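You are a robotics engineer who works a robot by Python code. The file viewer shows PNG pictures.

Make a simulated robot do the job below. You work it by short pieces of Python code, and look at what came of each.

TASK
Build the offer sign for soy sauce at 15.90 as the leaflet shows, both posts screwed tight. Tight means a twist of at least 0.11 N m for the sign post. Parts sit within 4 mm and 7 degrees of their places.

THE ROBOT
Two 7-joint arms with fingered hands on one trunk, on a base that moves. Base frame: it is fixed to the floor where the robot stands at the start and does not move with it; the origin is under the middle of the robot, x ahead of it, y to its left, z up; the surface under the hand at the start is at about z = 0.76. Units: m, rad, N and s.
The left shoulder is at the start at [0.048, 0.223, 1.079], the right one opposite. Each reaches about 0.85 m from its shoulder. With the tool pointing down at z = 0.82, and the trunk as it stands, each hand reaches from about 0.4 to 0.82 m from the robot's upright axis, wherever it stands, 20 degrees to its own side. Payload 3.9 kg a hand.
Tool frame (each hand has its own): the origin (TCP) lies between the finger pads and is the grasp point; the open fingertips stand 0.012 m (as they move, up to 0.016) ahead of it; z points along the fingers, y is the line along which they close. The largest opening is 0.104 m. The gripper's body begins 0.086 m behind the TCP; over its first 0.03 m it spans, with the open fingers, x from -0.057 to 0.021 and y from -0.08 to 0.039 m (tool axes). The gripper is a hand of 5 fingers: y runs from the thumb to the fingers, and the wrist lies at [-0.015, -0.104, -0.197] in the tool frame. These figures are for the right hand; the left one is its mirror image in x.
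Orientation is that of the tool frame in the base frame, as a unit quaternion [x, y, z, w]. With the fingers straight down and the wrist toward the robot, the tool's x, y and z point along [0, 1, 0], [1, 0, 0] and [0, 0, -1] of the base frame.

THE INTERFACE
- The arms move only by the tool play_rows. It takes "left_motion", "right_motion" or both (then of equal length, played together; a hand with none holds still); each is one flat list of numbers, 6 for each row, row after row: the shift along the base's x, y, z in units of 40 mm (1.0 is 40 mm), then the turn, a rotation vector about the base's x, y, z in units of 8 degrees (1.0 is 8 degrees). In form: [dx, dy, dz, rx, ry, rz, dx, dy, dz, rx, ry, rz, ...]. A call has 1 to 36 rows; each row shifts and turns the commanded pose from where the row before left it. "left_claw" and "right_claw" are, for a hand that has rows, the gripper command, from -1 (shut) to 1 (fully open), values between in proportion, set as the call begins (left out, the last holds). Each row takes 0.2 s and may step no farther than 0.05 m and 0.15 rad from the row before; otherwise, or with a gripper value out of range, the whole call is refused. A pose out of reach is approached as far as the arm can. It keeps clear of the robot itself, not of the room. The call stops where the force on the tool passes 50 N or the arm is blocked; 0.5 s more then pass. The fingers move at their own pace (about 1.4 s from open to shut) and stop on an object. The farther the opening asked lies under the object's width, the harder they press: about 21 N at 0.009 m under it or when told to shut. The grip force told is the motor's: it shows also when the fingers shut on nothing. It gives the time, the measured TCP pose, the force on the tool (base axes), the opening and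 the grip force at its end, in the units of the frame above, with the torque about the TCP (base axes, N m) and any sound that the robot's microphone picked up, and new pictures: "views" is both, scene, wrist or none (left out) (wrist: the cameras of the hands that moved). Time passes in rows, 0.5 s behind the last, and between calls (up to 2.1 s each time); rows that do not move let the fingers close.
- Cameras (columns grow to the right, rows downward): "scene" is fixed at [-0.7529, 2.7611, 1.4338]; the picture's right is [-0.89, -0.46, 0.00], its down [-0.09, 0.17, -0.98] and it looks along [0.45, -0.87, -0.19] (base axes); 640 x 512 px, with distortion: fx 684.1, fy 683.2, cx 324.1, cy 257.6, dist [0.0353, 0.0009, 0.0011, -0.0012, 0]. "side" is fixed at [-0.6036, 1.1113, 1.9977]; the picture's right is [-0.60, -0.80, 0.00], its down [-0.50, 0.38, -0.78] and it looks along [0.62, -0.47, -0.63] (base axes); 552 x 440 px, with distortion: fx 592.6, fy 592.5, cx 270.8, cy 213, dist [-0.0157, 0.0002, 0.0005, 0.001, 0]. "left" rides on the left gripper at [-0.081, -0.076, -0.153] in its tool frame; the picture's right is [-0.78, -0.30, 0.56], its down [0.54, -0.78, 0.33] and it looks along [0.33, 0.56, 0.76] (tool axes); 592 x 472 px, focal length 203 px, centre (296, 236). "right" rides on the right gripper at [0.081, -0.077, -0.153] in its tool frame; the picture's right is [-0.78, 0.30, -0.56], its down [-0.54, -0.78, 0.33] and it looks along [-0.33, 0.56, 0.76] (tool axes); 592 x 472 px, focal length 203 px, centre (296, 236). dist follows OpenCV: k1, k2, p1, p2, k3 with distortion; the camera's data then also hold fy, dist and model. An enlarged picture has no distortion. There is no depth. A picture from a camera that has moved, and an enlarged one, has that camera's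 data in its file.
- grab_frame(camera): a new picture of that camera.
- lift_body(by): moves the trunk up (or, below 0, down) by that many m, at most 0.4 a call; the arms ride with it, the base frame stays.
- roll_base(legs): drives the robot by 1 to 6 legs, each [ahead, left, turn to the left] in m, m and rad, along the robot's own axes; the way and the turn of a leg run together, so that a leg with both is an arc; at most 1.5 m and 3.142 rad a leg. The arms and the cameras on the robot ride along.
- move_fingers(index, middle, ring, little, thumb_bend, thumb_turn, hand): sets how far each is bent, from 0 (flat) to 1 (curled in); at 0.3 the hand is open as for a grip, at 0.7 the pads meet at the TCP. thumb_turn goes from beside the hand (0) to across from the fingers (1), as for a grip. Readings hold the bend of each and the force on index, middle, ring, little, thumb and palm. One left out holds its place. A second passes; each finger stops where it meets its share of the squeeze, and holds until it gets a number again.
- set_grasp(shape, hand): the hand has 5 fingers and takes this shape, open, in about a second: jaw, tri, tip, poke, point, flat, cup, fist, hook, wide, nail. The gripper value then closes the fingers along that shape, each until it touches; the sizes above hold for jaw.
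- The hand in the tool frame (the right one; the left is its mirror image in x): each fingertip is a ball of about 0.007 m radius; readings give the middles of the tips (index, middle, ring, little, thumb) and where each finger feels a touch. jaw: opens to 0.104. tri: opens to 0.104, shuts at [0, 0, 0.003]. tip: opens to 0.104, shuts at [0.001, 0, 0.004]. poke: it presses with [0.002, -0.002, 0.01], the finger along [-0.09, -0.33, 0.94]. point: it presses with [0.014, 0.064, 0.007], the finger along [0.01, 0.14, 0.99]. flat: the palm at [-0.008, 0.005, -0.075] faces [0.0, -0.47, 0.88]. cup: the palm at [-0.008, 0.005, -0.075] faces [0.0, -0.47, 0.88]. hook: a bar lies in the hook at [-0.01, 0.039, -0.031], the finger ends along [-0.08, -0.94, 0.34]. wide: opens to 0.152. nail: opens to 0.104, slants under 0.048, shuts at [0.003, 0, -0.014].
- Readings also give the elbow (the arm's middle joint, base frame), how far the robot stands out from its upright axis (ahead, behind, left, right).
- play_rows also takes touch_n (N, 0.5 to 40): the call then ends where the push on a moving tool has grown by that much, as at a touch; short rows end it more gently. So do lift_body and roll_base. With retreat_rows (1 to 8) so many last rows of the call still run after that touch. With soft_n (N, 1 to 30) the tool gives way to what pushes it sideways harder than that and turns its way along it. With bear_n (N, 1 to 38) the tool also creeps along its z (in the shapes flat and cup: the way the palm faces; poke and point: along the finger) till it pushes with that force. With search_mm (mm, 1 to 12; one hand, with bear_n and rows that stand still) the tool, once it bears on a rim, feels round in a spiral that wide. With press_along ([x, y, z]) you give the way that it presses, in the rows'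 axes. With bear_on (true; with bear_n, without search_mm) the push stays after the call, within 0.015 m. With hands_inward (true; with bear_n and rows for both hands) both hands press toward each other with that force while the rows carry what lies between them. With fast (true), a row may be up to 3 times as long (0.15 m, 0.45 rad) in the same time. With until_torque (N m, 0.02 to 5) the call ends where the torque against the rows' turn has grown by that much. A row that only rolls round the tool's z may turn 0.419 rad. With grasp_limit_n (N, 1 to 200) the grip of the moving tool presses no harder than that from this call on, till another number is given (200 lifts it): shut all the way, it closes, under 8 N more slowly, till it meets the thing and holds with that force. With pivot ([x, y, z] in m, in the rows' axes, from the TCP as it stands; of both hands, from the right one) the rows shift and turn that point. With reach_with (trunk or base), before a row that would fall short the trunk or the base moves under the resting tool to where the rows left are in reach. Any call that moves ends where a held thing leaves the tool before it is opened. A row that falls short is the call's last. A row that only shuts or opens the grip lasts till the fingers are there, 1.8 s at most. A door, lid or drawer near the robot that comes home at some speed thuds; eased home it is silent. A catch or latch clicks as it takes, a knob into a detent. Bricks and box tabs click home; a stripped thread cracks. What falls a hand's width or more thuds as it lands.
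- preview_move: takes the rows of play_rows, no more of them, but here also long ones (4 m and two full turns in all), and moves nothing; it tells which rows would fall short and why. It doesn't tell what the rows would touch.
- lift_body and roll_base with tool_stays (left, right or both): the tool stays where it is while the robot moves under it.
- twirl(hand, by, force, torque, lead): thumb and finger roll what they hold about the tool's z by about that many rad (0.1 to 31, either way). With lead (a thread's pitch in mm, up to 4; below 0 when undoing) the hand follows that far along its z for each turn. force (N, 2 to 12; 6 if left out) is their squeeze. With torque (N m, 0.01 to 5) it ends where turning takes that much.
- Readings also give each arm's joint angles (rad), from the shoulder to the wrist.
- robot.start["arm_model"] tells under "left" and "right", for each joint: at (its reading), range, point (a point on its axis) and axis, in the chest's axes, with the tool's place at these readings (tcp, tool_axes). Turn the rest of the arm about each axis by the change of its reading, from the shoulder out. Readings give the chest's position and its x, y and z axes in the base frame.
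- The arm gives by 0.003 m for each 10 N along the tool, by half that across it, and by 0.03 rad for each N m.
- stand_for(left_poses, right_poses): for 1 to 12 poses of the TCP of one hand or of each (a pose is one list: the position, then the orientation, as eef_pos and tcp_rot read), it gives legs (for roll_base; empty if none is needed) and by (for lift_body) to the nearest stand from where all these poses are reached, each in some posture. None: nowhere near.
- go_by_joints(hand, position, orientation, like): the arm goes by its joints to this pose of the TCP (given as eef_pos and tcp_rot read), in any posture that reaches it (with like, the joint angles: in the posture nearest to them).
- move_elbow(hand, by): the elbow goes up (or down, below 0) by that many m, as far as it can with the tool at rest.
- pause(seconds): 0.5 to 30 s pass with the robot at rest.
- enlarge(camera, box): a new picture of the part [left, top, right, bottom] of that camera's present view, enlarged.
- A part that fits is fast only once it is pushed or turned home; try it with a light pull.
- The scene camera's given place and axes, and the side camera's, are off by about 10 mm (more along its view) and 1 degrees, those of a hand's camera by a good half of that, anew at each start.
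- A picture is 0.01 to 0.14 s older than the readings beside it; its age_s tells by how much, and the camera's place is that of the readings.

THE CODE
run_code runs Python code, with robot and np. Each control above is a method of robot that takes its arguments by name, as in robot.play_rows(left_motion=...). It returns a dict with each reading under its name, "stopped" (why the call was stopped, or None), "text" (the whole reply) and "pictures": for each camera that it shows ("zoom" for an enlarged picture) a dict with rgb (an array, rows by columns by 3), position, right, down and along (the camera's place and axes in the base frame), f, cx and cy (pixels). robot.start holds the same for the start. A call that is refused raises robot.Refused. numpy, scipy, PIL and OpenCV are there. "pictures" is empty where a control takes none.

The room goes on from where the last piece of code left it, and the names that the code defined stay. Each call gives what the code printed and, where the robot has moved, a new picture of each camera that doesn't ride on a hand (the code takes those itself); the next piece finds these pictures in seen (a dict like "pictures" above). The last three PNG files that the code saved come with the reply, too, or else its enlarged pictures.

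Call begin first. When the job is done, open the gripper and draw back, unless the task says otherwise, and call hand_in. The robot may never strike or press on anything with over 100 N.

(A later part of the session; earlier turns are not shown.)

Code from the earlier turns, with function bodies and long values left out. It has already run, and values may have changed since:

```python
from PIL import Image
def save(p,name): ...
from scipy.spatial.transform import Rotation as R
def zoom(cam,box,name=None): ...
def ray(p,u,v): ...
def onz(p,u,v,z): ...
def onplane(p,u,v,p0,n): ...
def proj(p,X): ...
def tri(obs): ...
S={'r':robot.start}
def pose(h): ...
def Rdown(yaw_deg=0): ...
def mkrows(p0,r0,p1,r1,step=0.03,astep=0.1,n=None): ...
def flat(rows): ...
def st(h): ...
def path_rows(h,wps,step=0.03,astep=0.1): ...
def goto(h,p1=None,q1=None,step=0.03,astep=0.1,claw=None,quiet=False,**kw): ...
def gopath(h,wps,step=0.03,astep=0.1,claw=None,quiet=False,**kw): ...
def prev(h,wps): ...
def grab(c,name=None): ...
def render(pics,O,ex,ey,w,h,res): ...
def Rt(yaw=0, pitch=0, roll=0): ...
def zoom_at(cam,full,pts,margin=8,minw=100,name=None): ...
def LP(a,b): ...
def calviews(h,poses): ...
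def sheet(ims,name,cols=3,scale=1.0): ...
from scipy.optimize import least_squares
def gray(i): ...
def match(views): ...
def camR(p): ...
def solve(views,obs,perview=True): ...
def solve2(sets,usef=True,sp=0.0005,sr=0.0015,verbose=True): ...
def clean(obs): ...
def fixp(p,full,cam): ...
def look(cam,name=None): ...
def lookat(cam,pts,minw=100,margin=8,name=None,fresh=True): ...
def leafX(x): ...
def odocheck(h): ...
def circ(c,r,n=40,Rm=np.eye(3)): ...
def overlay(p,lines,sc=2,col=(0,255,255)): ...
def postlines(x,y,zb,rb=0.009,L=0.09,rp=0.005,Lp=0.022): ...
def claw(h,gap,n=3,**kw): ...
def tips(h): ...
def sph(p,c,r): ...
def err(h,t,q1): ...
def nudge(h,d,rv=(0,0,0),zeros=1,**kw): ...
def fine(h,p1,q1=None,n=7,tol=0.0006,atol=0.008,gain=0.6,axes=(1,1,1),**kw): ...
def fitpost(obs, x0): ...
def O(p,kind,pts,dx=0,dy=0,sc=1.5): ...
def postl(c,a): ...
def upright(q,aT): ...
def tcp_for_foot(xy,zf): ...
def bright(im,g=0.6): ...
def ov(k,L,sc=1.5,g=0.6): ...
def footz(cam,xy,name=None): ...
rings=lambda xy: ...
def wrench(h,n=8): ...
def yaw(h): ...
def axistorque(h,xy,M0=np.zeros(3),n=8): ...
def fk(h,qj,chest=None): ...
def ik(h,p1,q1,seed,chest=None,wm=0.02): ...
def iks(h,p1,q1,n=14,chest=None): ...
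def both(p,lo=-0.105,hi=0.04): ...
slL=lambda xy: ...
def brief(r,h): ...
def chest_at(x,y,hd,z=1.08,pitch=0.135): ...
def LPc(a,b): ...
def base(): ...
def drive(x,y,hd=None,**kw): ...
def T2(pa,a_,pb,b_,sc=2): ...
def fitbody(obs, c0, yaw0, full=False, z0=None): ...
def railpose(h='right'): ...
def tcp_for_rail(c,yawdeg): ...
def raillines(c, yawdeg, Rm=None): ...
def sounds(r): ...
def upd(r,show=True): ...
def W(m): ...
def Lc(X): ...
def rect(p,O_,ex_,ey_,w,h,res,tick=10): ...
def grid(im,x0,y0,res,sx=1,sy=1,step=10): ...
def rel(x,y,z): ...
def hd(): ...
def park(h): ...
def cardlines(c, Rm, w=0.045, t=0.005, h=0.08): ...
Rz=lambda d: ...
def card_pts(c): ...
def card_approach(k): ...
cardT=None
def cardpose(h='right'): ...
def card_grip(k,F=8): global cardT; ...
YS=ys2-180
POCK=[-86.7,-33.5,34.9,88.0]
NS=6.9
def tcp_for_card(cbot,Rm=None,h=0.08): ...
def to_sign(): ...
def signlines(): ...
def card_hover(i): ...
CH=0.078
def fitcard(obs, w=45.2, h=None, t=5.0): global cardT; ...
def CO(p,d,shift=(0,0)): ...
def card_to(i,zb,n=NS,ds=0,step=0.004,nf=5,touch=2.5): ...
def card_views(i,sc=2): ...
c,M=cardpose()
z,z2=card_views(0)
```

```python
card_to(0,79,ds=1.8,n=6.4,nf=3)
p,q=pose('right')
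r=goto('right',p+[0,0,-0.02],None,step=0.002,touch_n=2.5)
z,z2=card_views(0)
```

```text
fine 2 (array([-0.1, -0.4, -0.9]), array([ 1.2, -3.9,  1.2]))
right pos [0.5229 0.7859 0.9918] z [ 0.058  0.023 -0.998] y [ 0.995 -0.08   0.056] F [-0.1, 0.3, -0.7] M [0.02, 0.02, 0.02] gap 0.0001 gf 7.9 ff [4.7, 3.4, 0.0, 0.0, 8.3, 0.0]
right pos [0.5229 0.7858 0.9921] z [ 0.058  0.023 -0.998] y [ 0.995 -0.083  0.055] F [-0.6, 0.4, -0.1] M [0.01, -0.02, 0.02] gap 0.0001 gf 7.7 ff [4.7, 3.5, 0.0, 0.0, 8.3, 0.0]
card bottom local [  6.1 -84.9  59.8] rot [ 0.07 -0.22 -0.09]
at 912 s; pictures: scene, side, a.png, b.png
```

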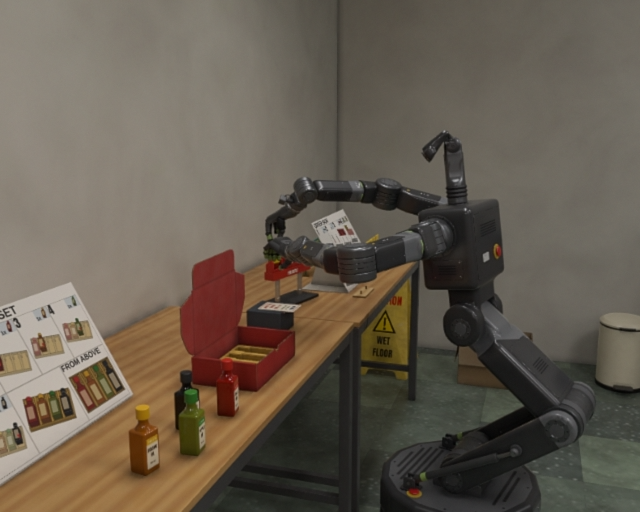

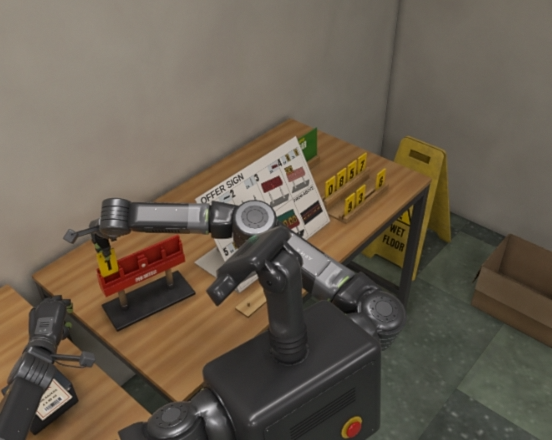

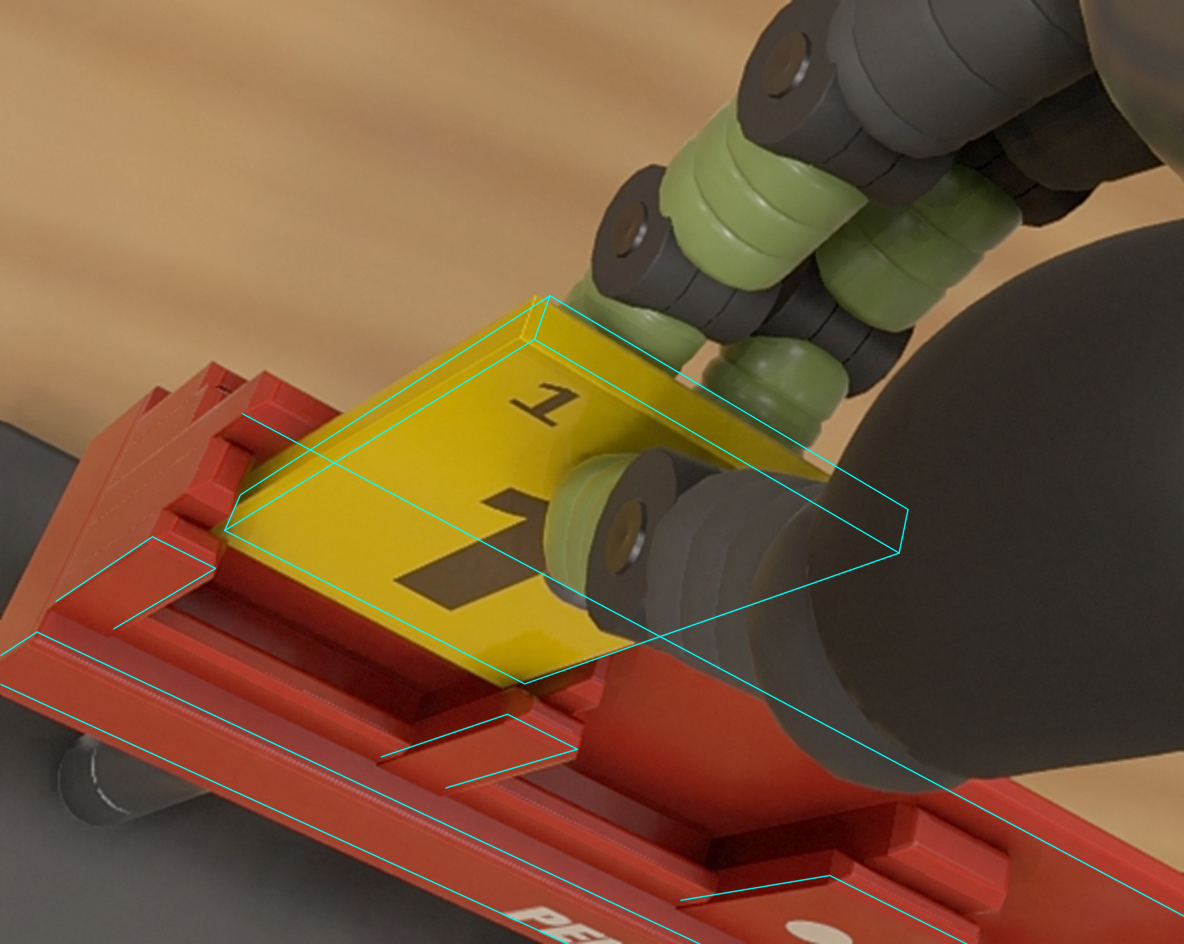

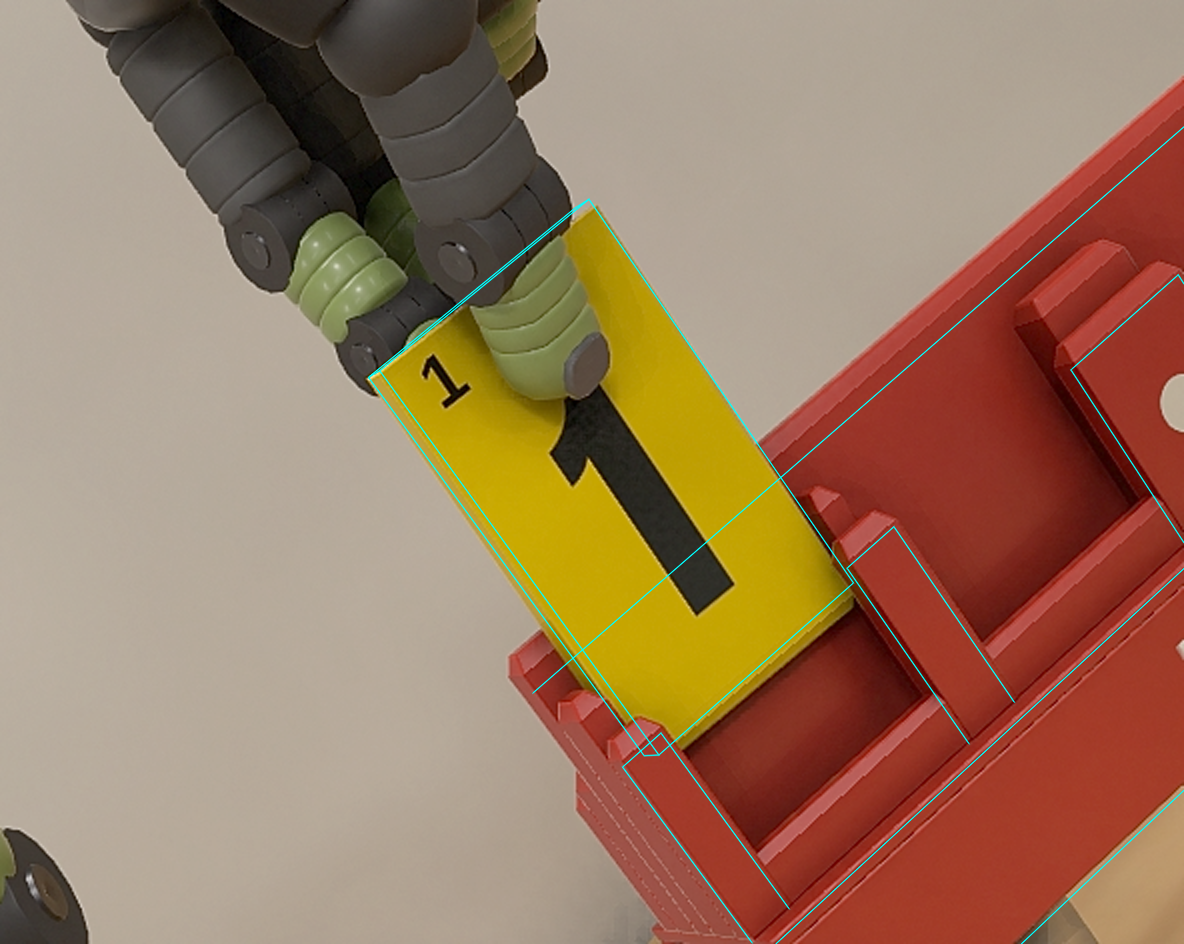

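```python
def card_finish(i):
    p,q=pose('right'); c,M=cardpose(); zb=Lc(c+M@[0,0,-CH])[2]
    r=goto('right',p+[0,0,-(zb-28)/1000],None,step=0.002,touch_n=3)
    r=upd(robot.pause(seconds=0.5)); c,M=cardpose(); zb=Lc(c+M@[0,0,-CH]); print('bottom',zb,r['right_mean force'],r['right_finger forces'])
    if zb[2]<34.5:
        claw('right',0.024,n=4)
        p,q=pose('right'); goto('right',p+[0,0,0.05],None,step=0.008,touch_n=3)
        upd(robot.pause(seconds=0.5))
    c=W((NS,POCK[i],30+CH*1000)); pts=card_pts(c)
    z=lookat('right',pts,margin=10); z2=lookat('left',pts,margin=10)
    sheet([ov(k,cardlines(c,Rz(YS),h=CH)+signlines(),1.5,0.7) for k in (z,z2)],'a.png',2)
card_finish(0)
```

```text
STOPPED: stopped in row 16 (right hand): the force on the tool changed by as much as was asked; the commanded pose now lies on the row's line, as far along as the tool got
EXTRA stopped in row 16 (right hand) the force on the tool changed by as much as was asked; the commanded pose now lies on the row's line, as far along as the tool got
right pos [0.524  0.7859 0.9627] z [ 0.056  0.022 -0.998] y [ 0.995 -0.08   0.054] F [0.1, -0.2, 0.9] M [-0.03, 0.01, 0.01] gap 0.0001 gf 7.9 ff [4.7, 5.3, 0.0, 0.1, 8.9, 0.0]
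bottom [  5.1 -84.9  30.4] [-0.06, 0.4, 1.37] [4.7, 5.3, 0.0, 0.1, 8.9, 0.1]
right pos [0.5242 0.7859 0.9624] z [ 0.056  0.022 -0.998] y [ 0.995 -0.081  0.054] F [0.6, 1.1, 0.3] M [-0.03, 0.01, 0.01] gap 0.0225 gf 0.1 ff [0.0, 0.0, 0.0, 0.0, 0.0, 0.1]
right pos [0.5237 0.7853 1.0131] z [ 0.056  0.022 -0.998] y [ 0.995 -0.081  0.054] F [0.0, 1.0, -0.4] M [0.01, 0.02, 0.01] gap 0.0225 gf 0.2 ff [0.0, 0.1, 0.1, 0.1, 0.1, 0.0]
at 922 s; pictures: scene, side, a.png
```

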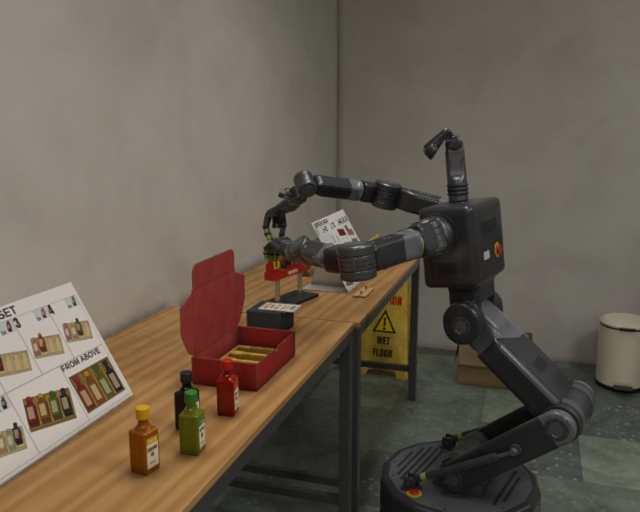

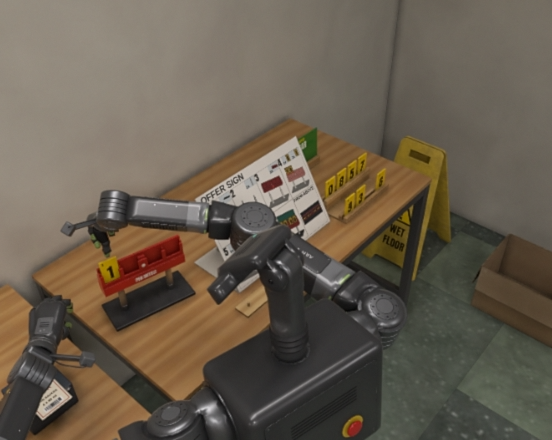

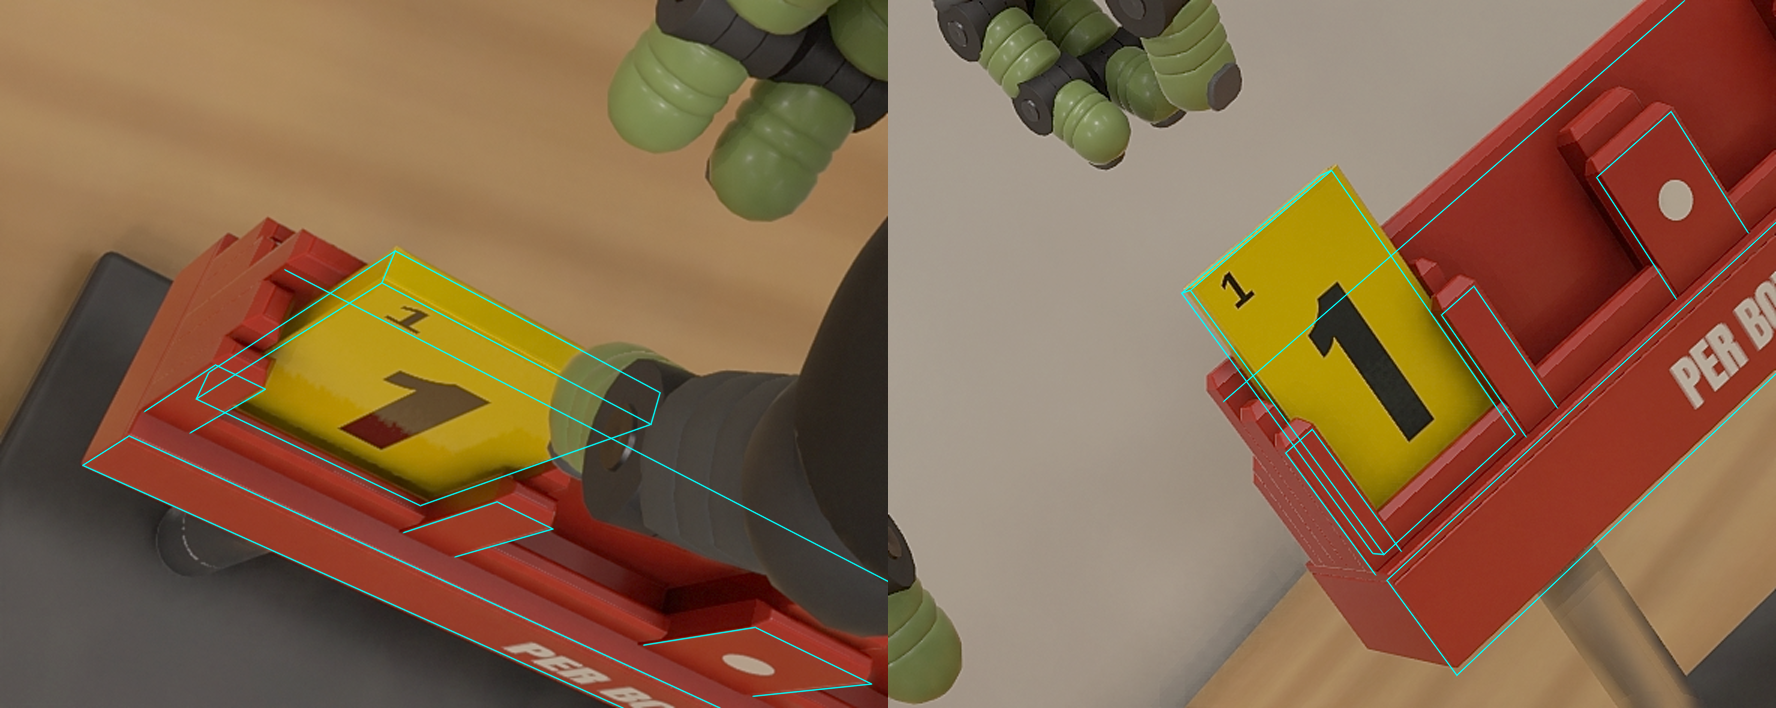

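```python
def sounds(r):
    for k,v in r.items():
        if not k.startswith(('left','right','stopped')) and k not in ('text','time_s','trunk travel left (down, up)','robot x, y, heading','stands out','chest position','chest axes','pictures'): print('EXTRA',k,v)
def to_rack():
    park('right'); park('left'); drive(-0.06,0.10,5)
to_rack(); card_approach('5')
```

```text
base [-0.0634  0.0978  0.088 ] [0.708, 0.413, 0.602, 0.291]
right pos [0.5799 0.2867 1.0908] z [ 0.052  0.026 -0.998] y [0.997 0.057 0.053] F [-0.2, 0.2, 0.6] M [0.01, 0.01, 0.01] gap 0.0241 gf 0.1 ff [0.0, 0.0, 0.1, 0.0, 0.0, 0.0]
fine 3 (array([0.6, 1.4, 1.1]), array([1.3, 1.5, 4.3]))
at 943 s; pictures: scene, side, a.png
```

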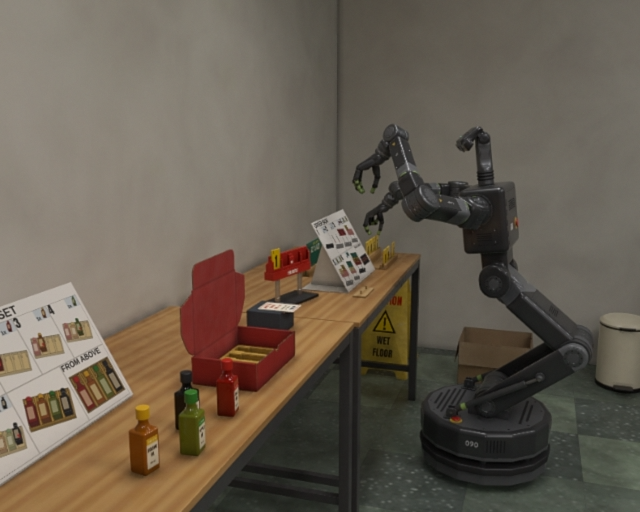

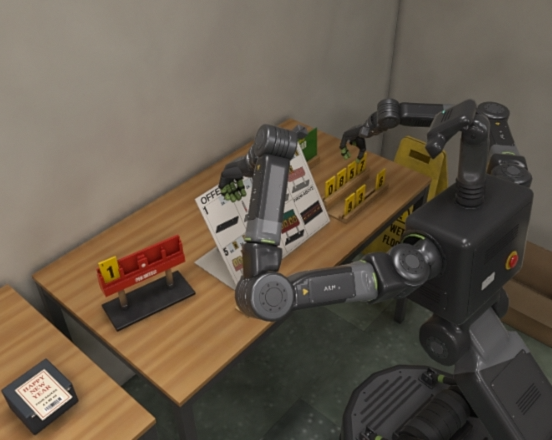

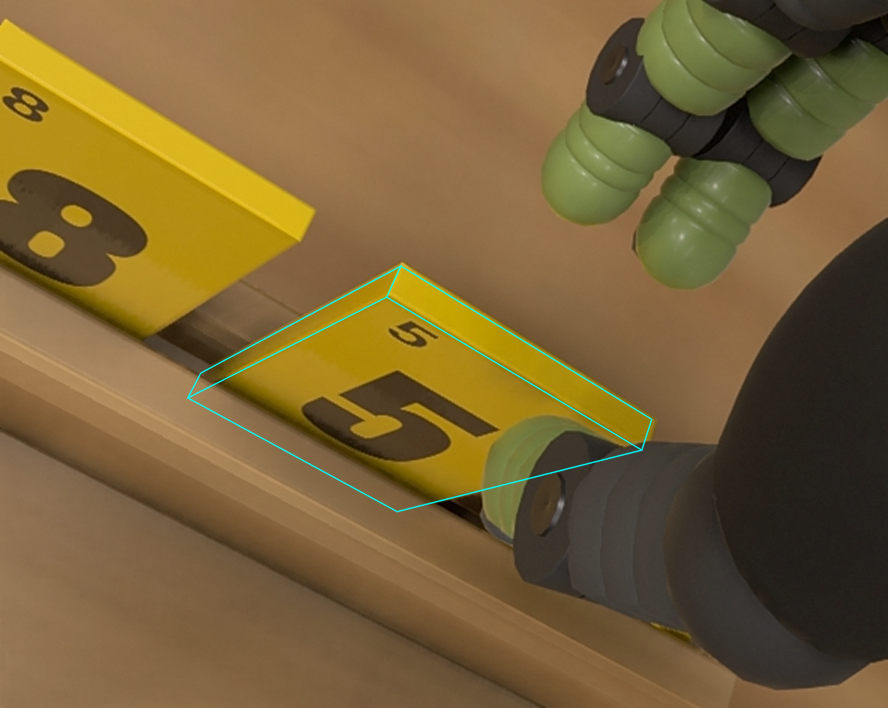

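```python
a0=robot.start['pictures']['side']['rgb']; a1=grab('side')['rgb']
sheet([a0[125:305,185:345],a1[125:305,185:345]],'a.png',2,4)
_=odocheck('left')
def gopath(h,wps,step=0.03,astep=0.1,claw=None,quiet=False,**kw):
    rows=path_rows(h,wps,step,astep)
    for i in range(0,len(rows),36):
        a={h+'_motion':flat(rows[i:i+36])}
        if claw is not None: a[h+'_claw']=claw
        r=upd(robot.play_rows(**a,**kw))
        if r.get('stopped'): break
    if not quiet: st(h)
    tg=[w[0] for w in wps if w[0] is not None]
    if tg and not r.get('stopped') and np.linalg.norm(pose(h)[0]-np.array(tg[-1]))>0.012:
        print(r['text']); raise RuntimeError('fell short')
    return r
```

```text
169 154
true-reading: rot mrad [-0.3907 -1.504  -0.2646] t mm [-0.419  -0.9386 -0.7834] cost 12.20578307421975
at 943 s; pictures: a.png
```

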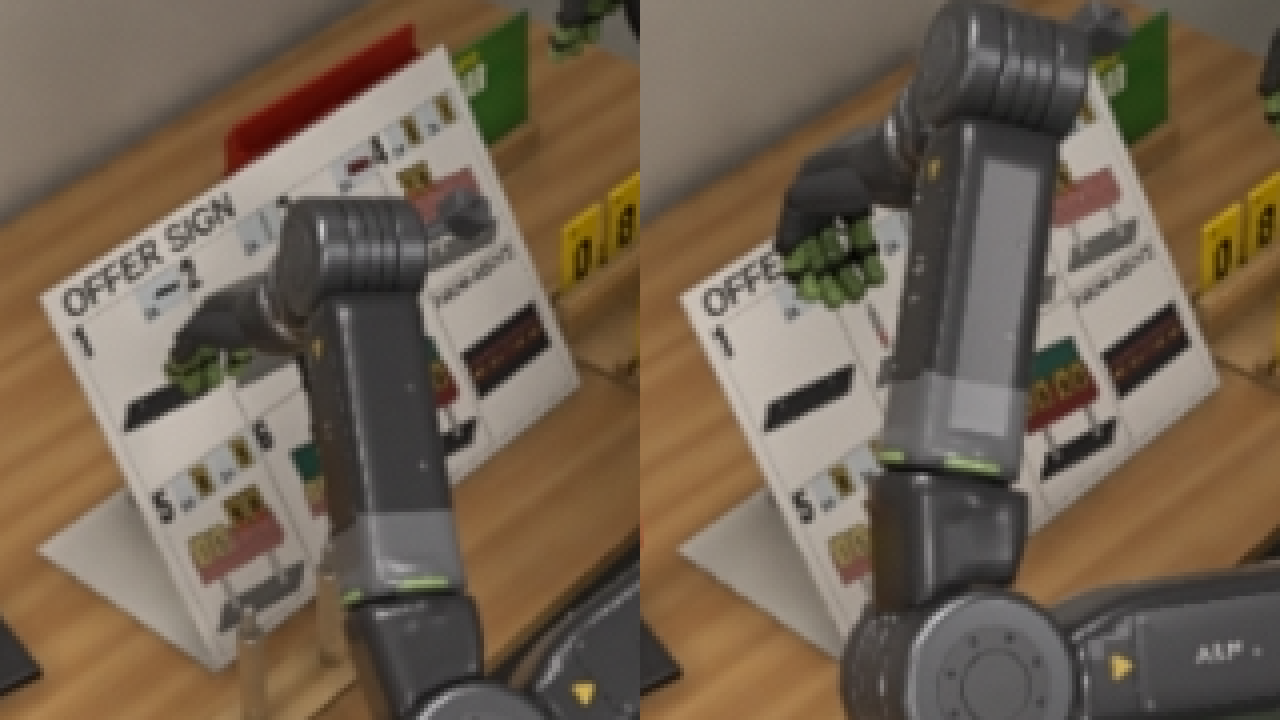

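```python
def park(h):
    p,q=pose(h)
    t=rel(0.40,0.36 if h=='left' else -0.25,1.16)
    w1=np.array([p[0]-0.04,p[1],max(p[2]+0.02,1.05)])
    w2=np.array([p[0]-0.14,p[1]-(0.03 if h=='right' else 0),1.10]) if p[0]>0.45 else w1+[0,0,0.02]
    gopath(h,[(w1,None),(w2,None),(t,Rt(hd()+(5 if h=='left' else 0)))],step=0.02,quiet=True)
def to_sign():
    goto('right',rel(0.42,-0.25,1.13),Rt(hd()),step=0.02,quiet=True)
    drive(-0.11,0.70,-3)
    gopath('left',[([0.38,0.97,1.08],Rt(-20,25)),([0.41,0.94,0.965],Rt(-32,42))],step=0.02)
def card_hover(i):
    t,q=tcp_for_card(W((NS,POCK[i],120)),h=CH)
    gopath('right',[([0.38,0.62,1.13],q),(t+[-0.04,0,0.02],q)],step=0.02,quiet=True)
    goto('right',t,q,step=0.01,touch_n=3,quiet=True)
    t,q=tcp_for_card(W((NS+2,POCK[i],98)),h=CH)
    if i>0: t,q=tcp_for_card(W((NS+2,POCK[i],114)),h=CH)
    goto('right',t,q,step=0.006,touch_n=3,quiet=True); fine('right',t,q,n=3)
    return card_views(i)
z=card_grip('5',F=10); Image.open('a.png').save('c.png')
if S['r']['right_finger forces'][4]>3:
    to_sign(); z,z2=card_hover(1)
```

```text
fine 4 (array([-0. , -0.9,  0.1]), array([-1.5,  1.3, -2.9]))
right pos [ 0.5486 -0.097   0.8677] z [-0.001 -0.002 -1.   ] y [ 0.982  0.191 -0.002] F [-0.7, -0.6, -0.2] M [-0.01, 0.01, -0.01] gap 0.0126 gf 0.0 ff [0.1, 0.1, 0.1, 0.0, 0.0, 0.0]
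right pos [ 0.5485 -0.0969  0.8678] z [-0.001 -0.002 -1.   ] y [ 0.982  0.191 -0.002] F [0.1, 0.4, 0.0] M [0.03, -0.01, 0.0] gap 0.0014 gf 3.9 ff [2.0, 2.1, 0.0, 0.1, 4.1, 0.0]
right pos [ 0.5486 -0.0971  0.8677] z [-0.001 -0.002 -1.   ] y [ 0.982  0.191 -0.002] F [-0.1, -0.5, 0.0] M [0.04, 0.01, -0.02] gap 0.0007 gf 9.5 ff [4.5, 4.7, 0.0, 0.0, 8.9, 0.1]
[[0.0082, 0.0061, 0.0036], [-0.0076, 0.0061, 0.0045], [-0.0255, -0.0054, -0.0655], [-0.0372, -0.006, -0.0702], [0.0001, -0.0089, 0.003]] [[0.0085, 0.0014, 0.0039], [-0.0077, 0.001, 0.0039], None, None, [0.0001, -0.0038, 0.004]]
right pos [ 0.5483 -0.0961  0.8917] z [-0.001 -0.002 -1.   ] y [ 0.982  0.191 -0.002] F [0.1, -0.4, 0.9] M [-0.02, 0.01, -0.02] gap 0.0007 gf 10.0 ff [4.6, 4.3, 0.0, 0.0, 9.0, 0.0]
right pos [ 0.5482 -0.0975  0.9936] z [-0.001 -0.002 -1.   ] y [ 0.982  0.191 -0.002] F [-0.2, 0.2, -0.1] M [0.01, 0.04, -0.02] gap 0.0 gf 10.0 ff [4.6, 4.9, 0.0, 0.0, 9.6, 0.0]
[0.16, -0.29, -0.13] [[0.0096, 0.006, 0.0037], [-0.0091, 0.0054, 0.0041], [-0.0264, -0.0053, -0.0656], [-0.0372, -0.006, -0.0702], [0.0001, -0.0089, 0.003]] [[0.0089, 0.0011, 0.0044], [-0.0088, 0.0005, 0.0034], None, None, [0.0004, -0.0038, 0.0033]]
base [-0.1004  0.6972 -0.06  ] [0.464, 0.415, 0.599, 0.573]
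left pos [0.4105 0.9393 0.9663] z [ 0.567 -0.352 -0.745] y [ 0.631 -0.395  0.667] F [0.7, -0.3, -0.3] M [0.04, 0.0, -0.02] gap 0.0225 gf 0.1 ff [0.1, 0.0, 0.0, 0.0, 0.1, 0.1]
fine 2 (array([0.7, 1.8, 0.2]), array([-0.1,  2.7, -1.6]))
right pos [0.5182 0.7344 1.0471] z [-0.004 -0.001 -1.   ] y [ 0.998 -0.062 -0.004] F [0.4, -0.2, 0.3] M [0.04, 0.05, -0.01] gap 0.0 gf 9.9 ff [4.7, 4.0, 0.0, 0.0, 8.7, 0.0]
card bottom local [  8.6 -35.3 114. ] rot [-0.01  0.15 -0.09]
at 977 s; pictures: scene, side, c.png, a.png, b.png
```

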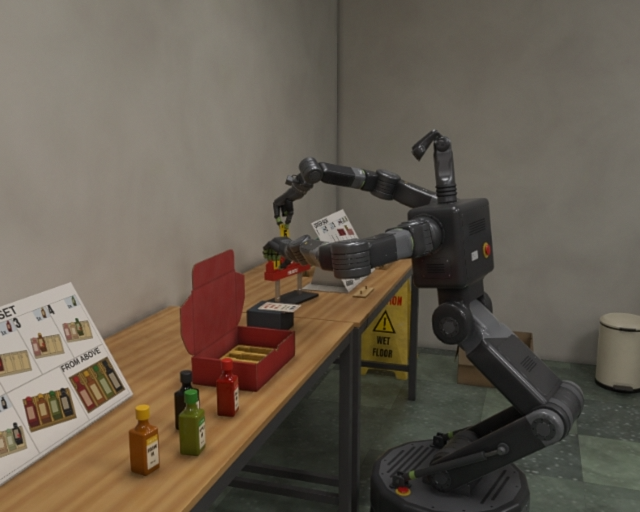

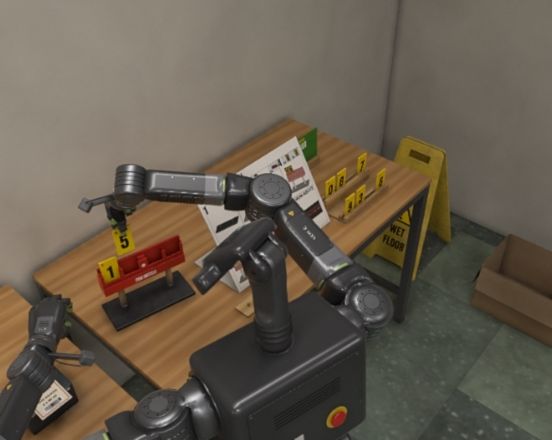

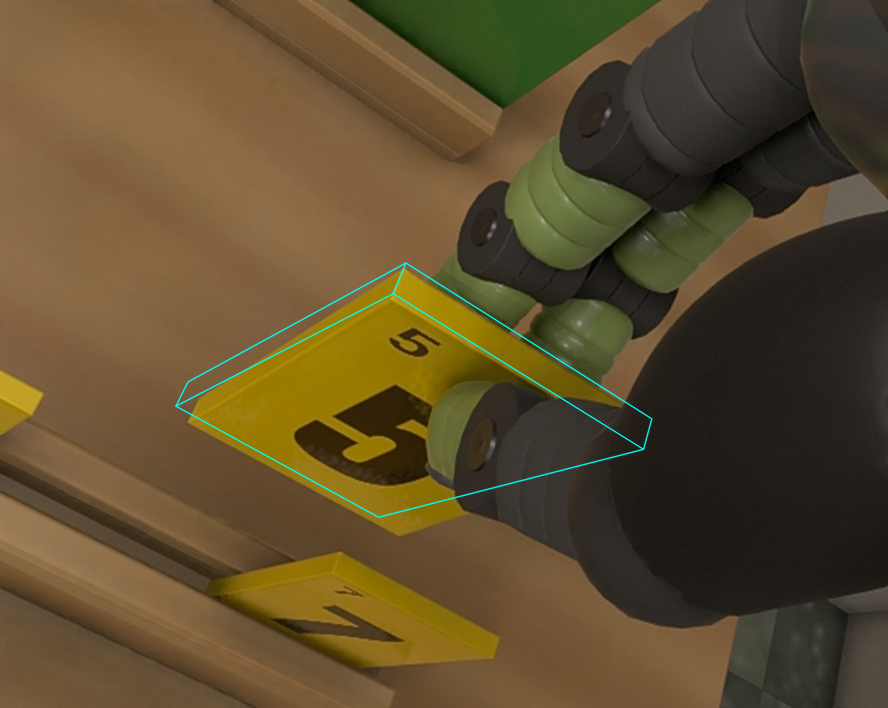

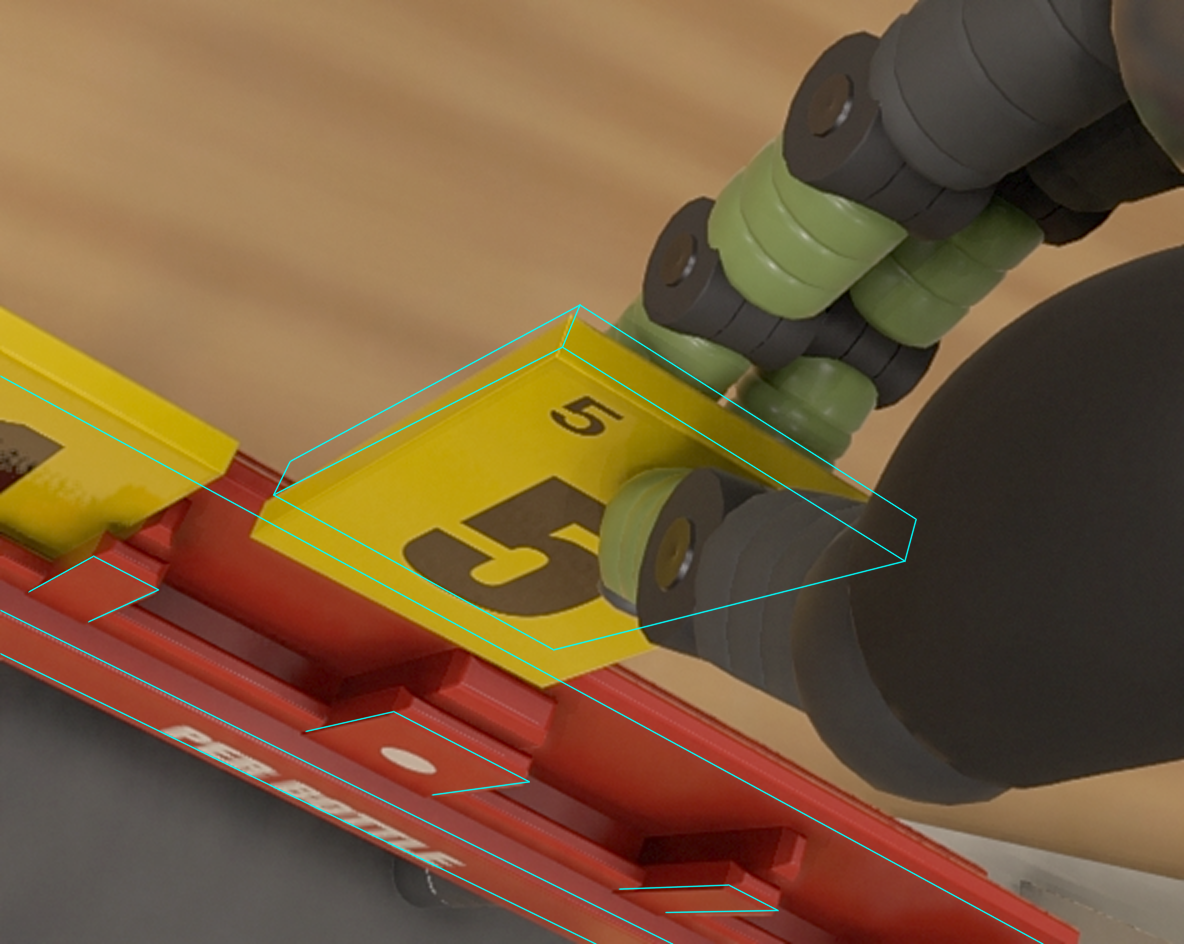

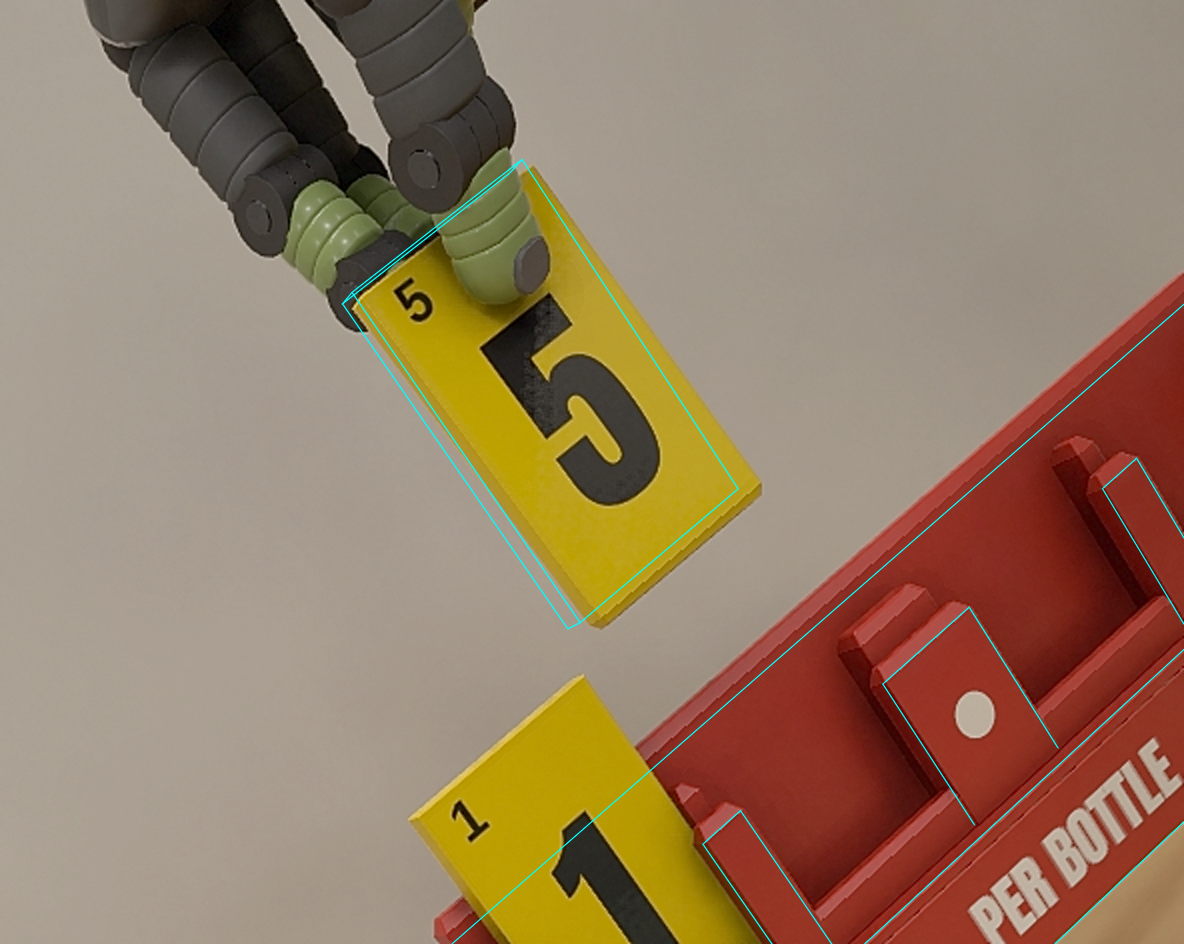

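```python
fitcard(CO(z,dict(bTL=(573,314),fTL=(557,356),fBL=(252,535),fBR=(546,687),bBL=(266,501)),(1,1))+CO(z2,dict(fTL=(361,303),bTL=(352,310),fTR=(533,167),fBL=(598,622),fBR=(762,485)),(-1,1)),h=0.076)
card_to(1,95,n=8,nf=2); card_to(1,80,n=7.3); z,z2=card_views(1)
```

```text
res [0.2 0.2 0.3 1.1 0.6 0.6 0.5 0.5 0.3 0.6] h 0.00579850071573524 shift mm [-0.1 -0.8 -2.3] rot deg [0.4  3.85 0.09] in tool [ 0.0001 -0.0002 -0.0057]
fine 1 (array([ 0.9,  1.4, -0.2]), array([0.4, 3.5, 1.4]))
fine 1 (array([-0.1,  0.3,  0.3]), array([ 1.6, -3.6,  1.5]))
right pos [0.5196 0.7336 1.0158] z [ 0.069 -0.004 -0.998] y [ 0.996 -0.061  0.069] F [0.0, -0.2, 0.3] M [0.01, 0.01, 0.02] gap 0.0 gf 9.9 ff [4.9, 4.0, 0.0, 0.0, 9.0, 0.0]
card bottom local [  7.2 -34.1  80.3] rot [ 0.25 -0.21  0.09]
at 982 s; pictures: scene, side, a.png, b.png
```

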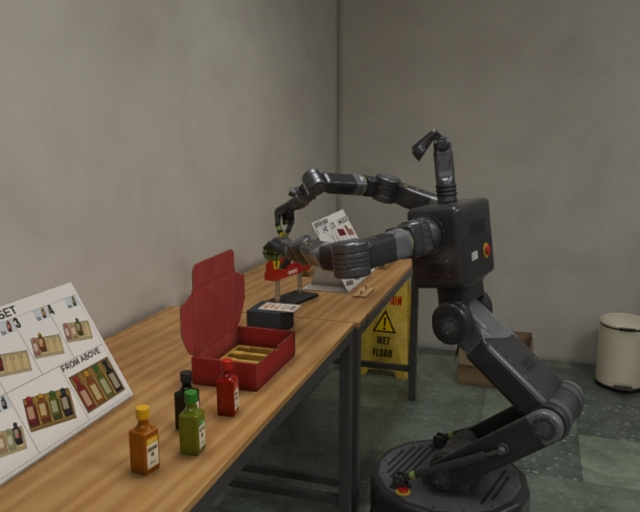

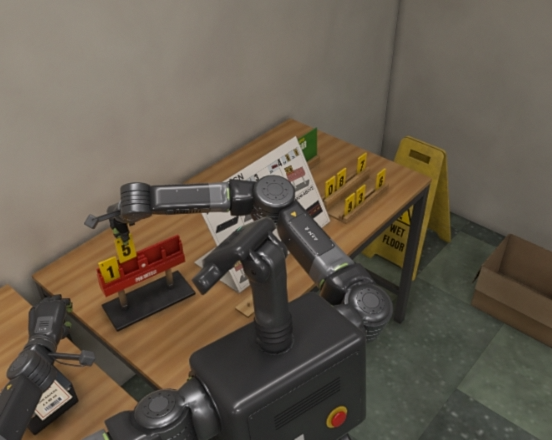

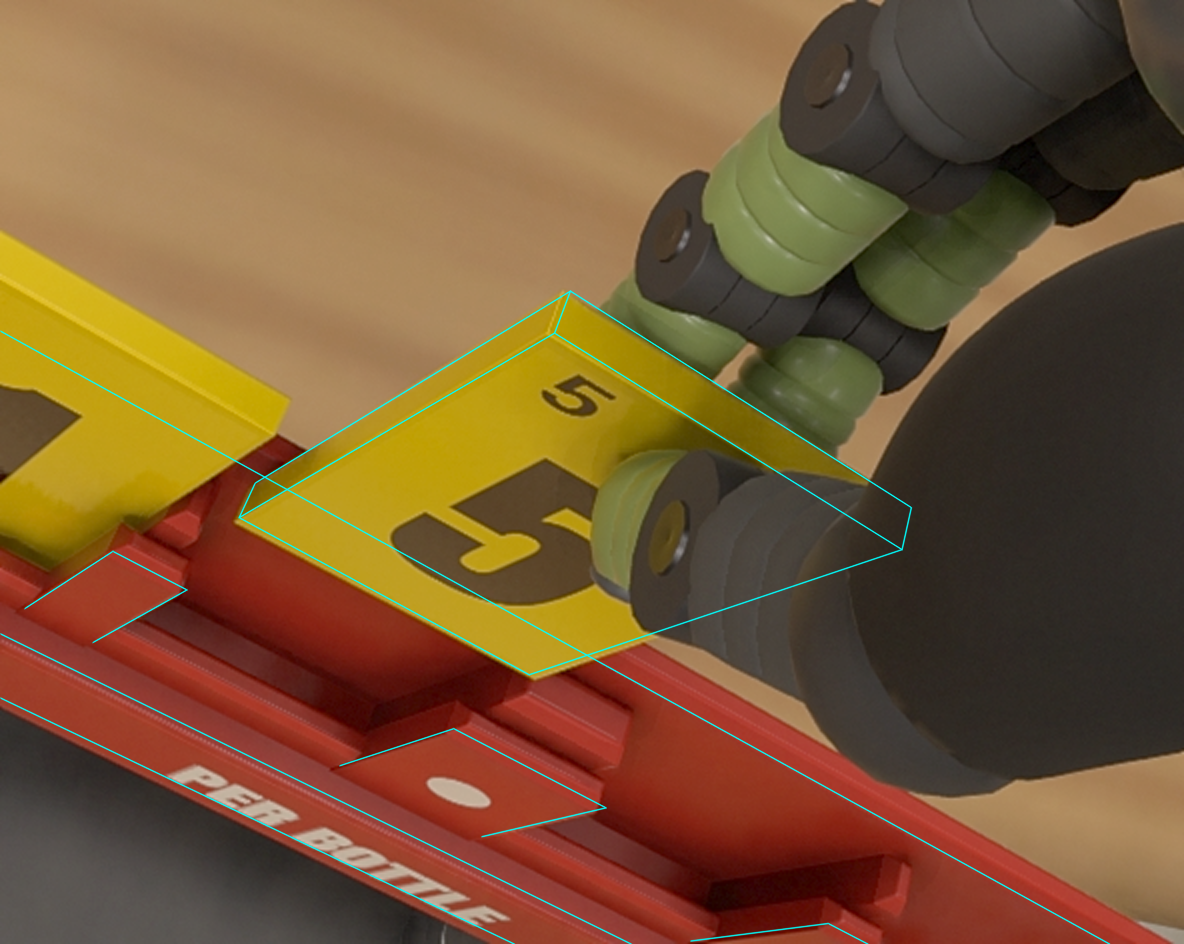

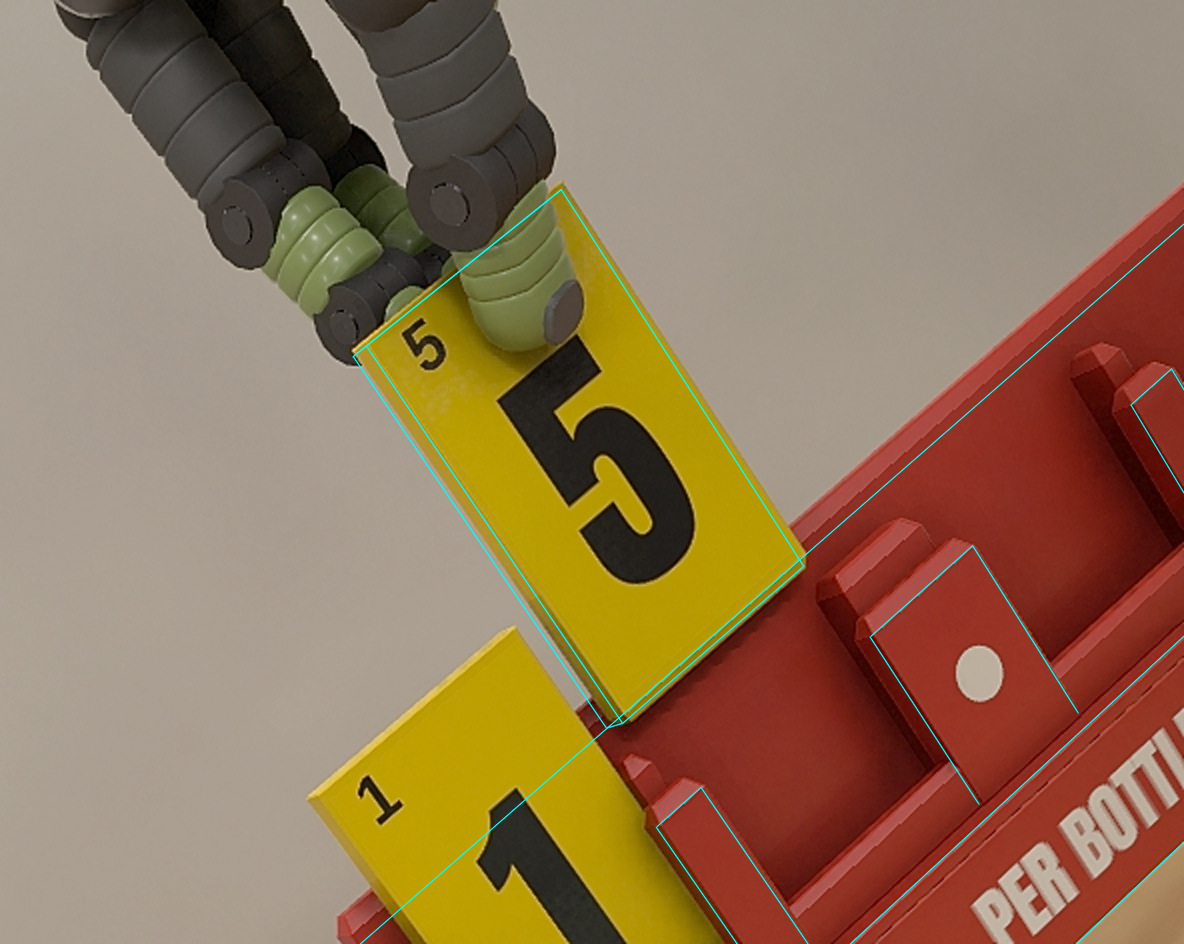

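```python
def card_enter(i,n=6.2,ds=0):
    card_to(i,78.5,n=n,ds=ds,nf=3)
    p,q=pose('right')
    r=goto('right',p+[0,0,-0.018],None,step=0.002,touch_n=2.5)
    return r
r=card_enter(1)
if not r['stopped']: card_finish(1)
else: z,z2=card_views(1)
```

```text
fine 2 (array([1.5, 0.7, 0.5]), array([-2.6, -2.1, -0.1]))
STOPPED: stopped in row 5 (right hand): the force on the tool changed by as much as was asked; the commanded pose now lies on the row's line, as far along as the tool got
right pos [0.5214 0.7343 1.0098] z [ 0.068 -0.011 -0.998] y [ 0.996 -0.06   0.068] F [0.6, -0.7, 0.9] M [0.01, -0.02, -0.02] gap 0.0 gf 10.2 ff [5.1, 4.6, 0.1, 0.0, 9.8, 0.1]
right pos [0.5211 0.7342 1.0099] z [ 0.068 -0.011 -0.998] y [ 0.996 -0.06   0.068] F [-0.3, -0.2, 1.4] M [0.04, 0.0, 0.0] gap 0.0 gf 9.5 ff [5.2, 4.6, 0.1, 0.0, 9.7, 0.1]
card bottom local [  5.8 -34.3  74.4] rot [-0.15 -0.12  0.08]
at 987 s; pictures: scene, side, a.png, b.png
```

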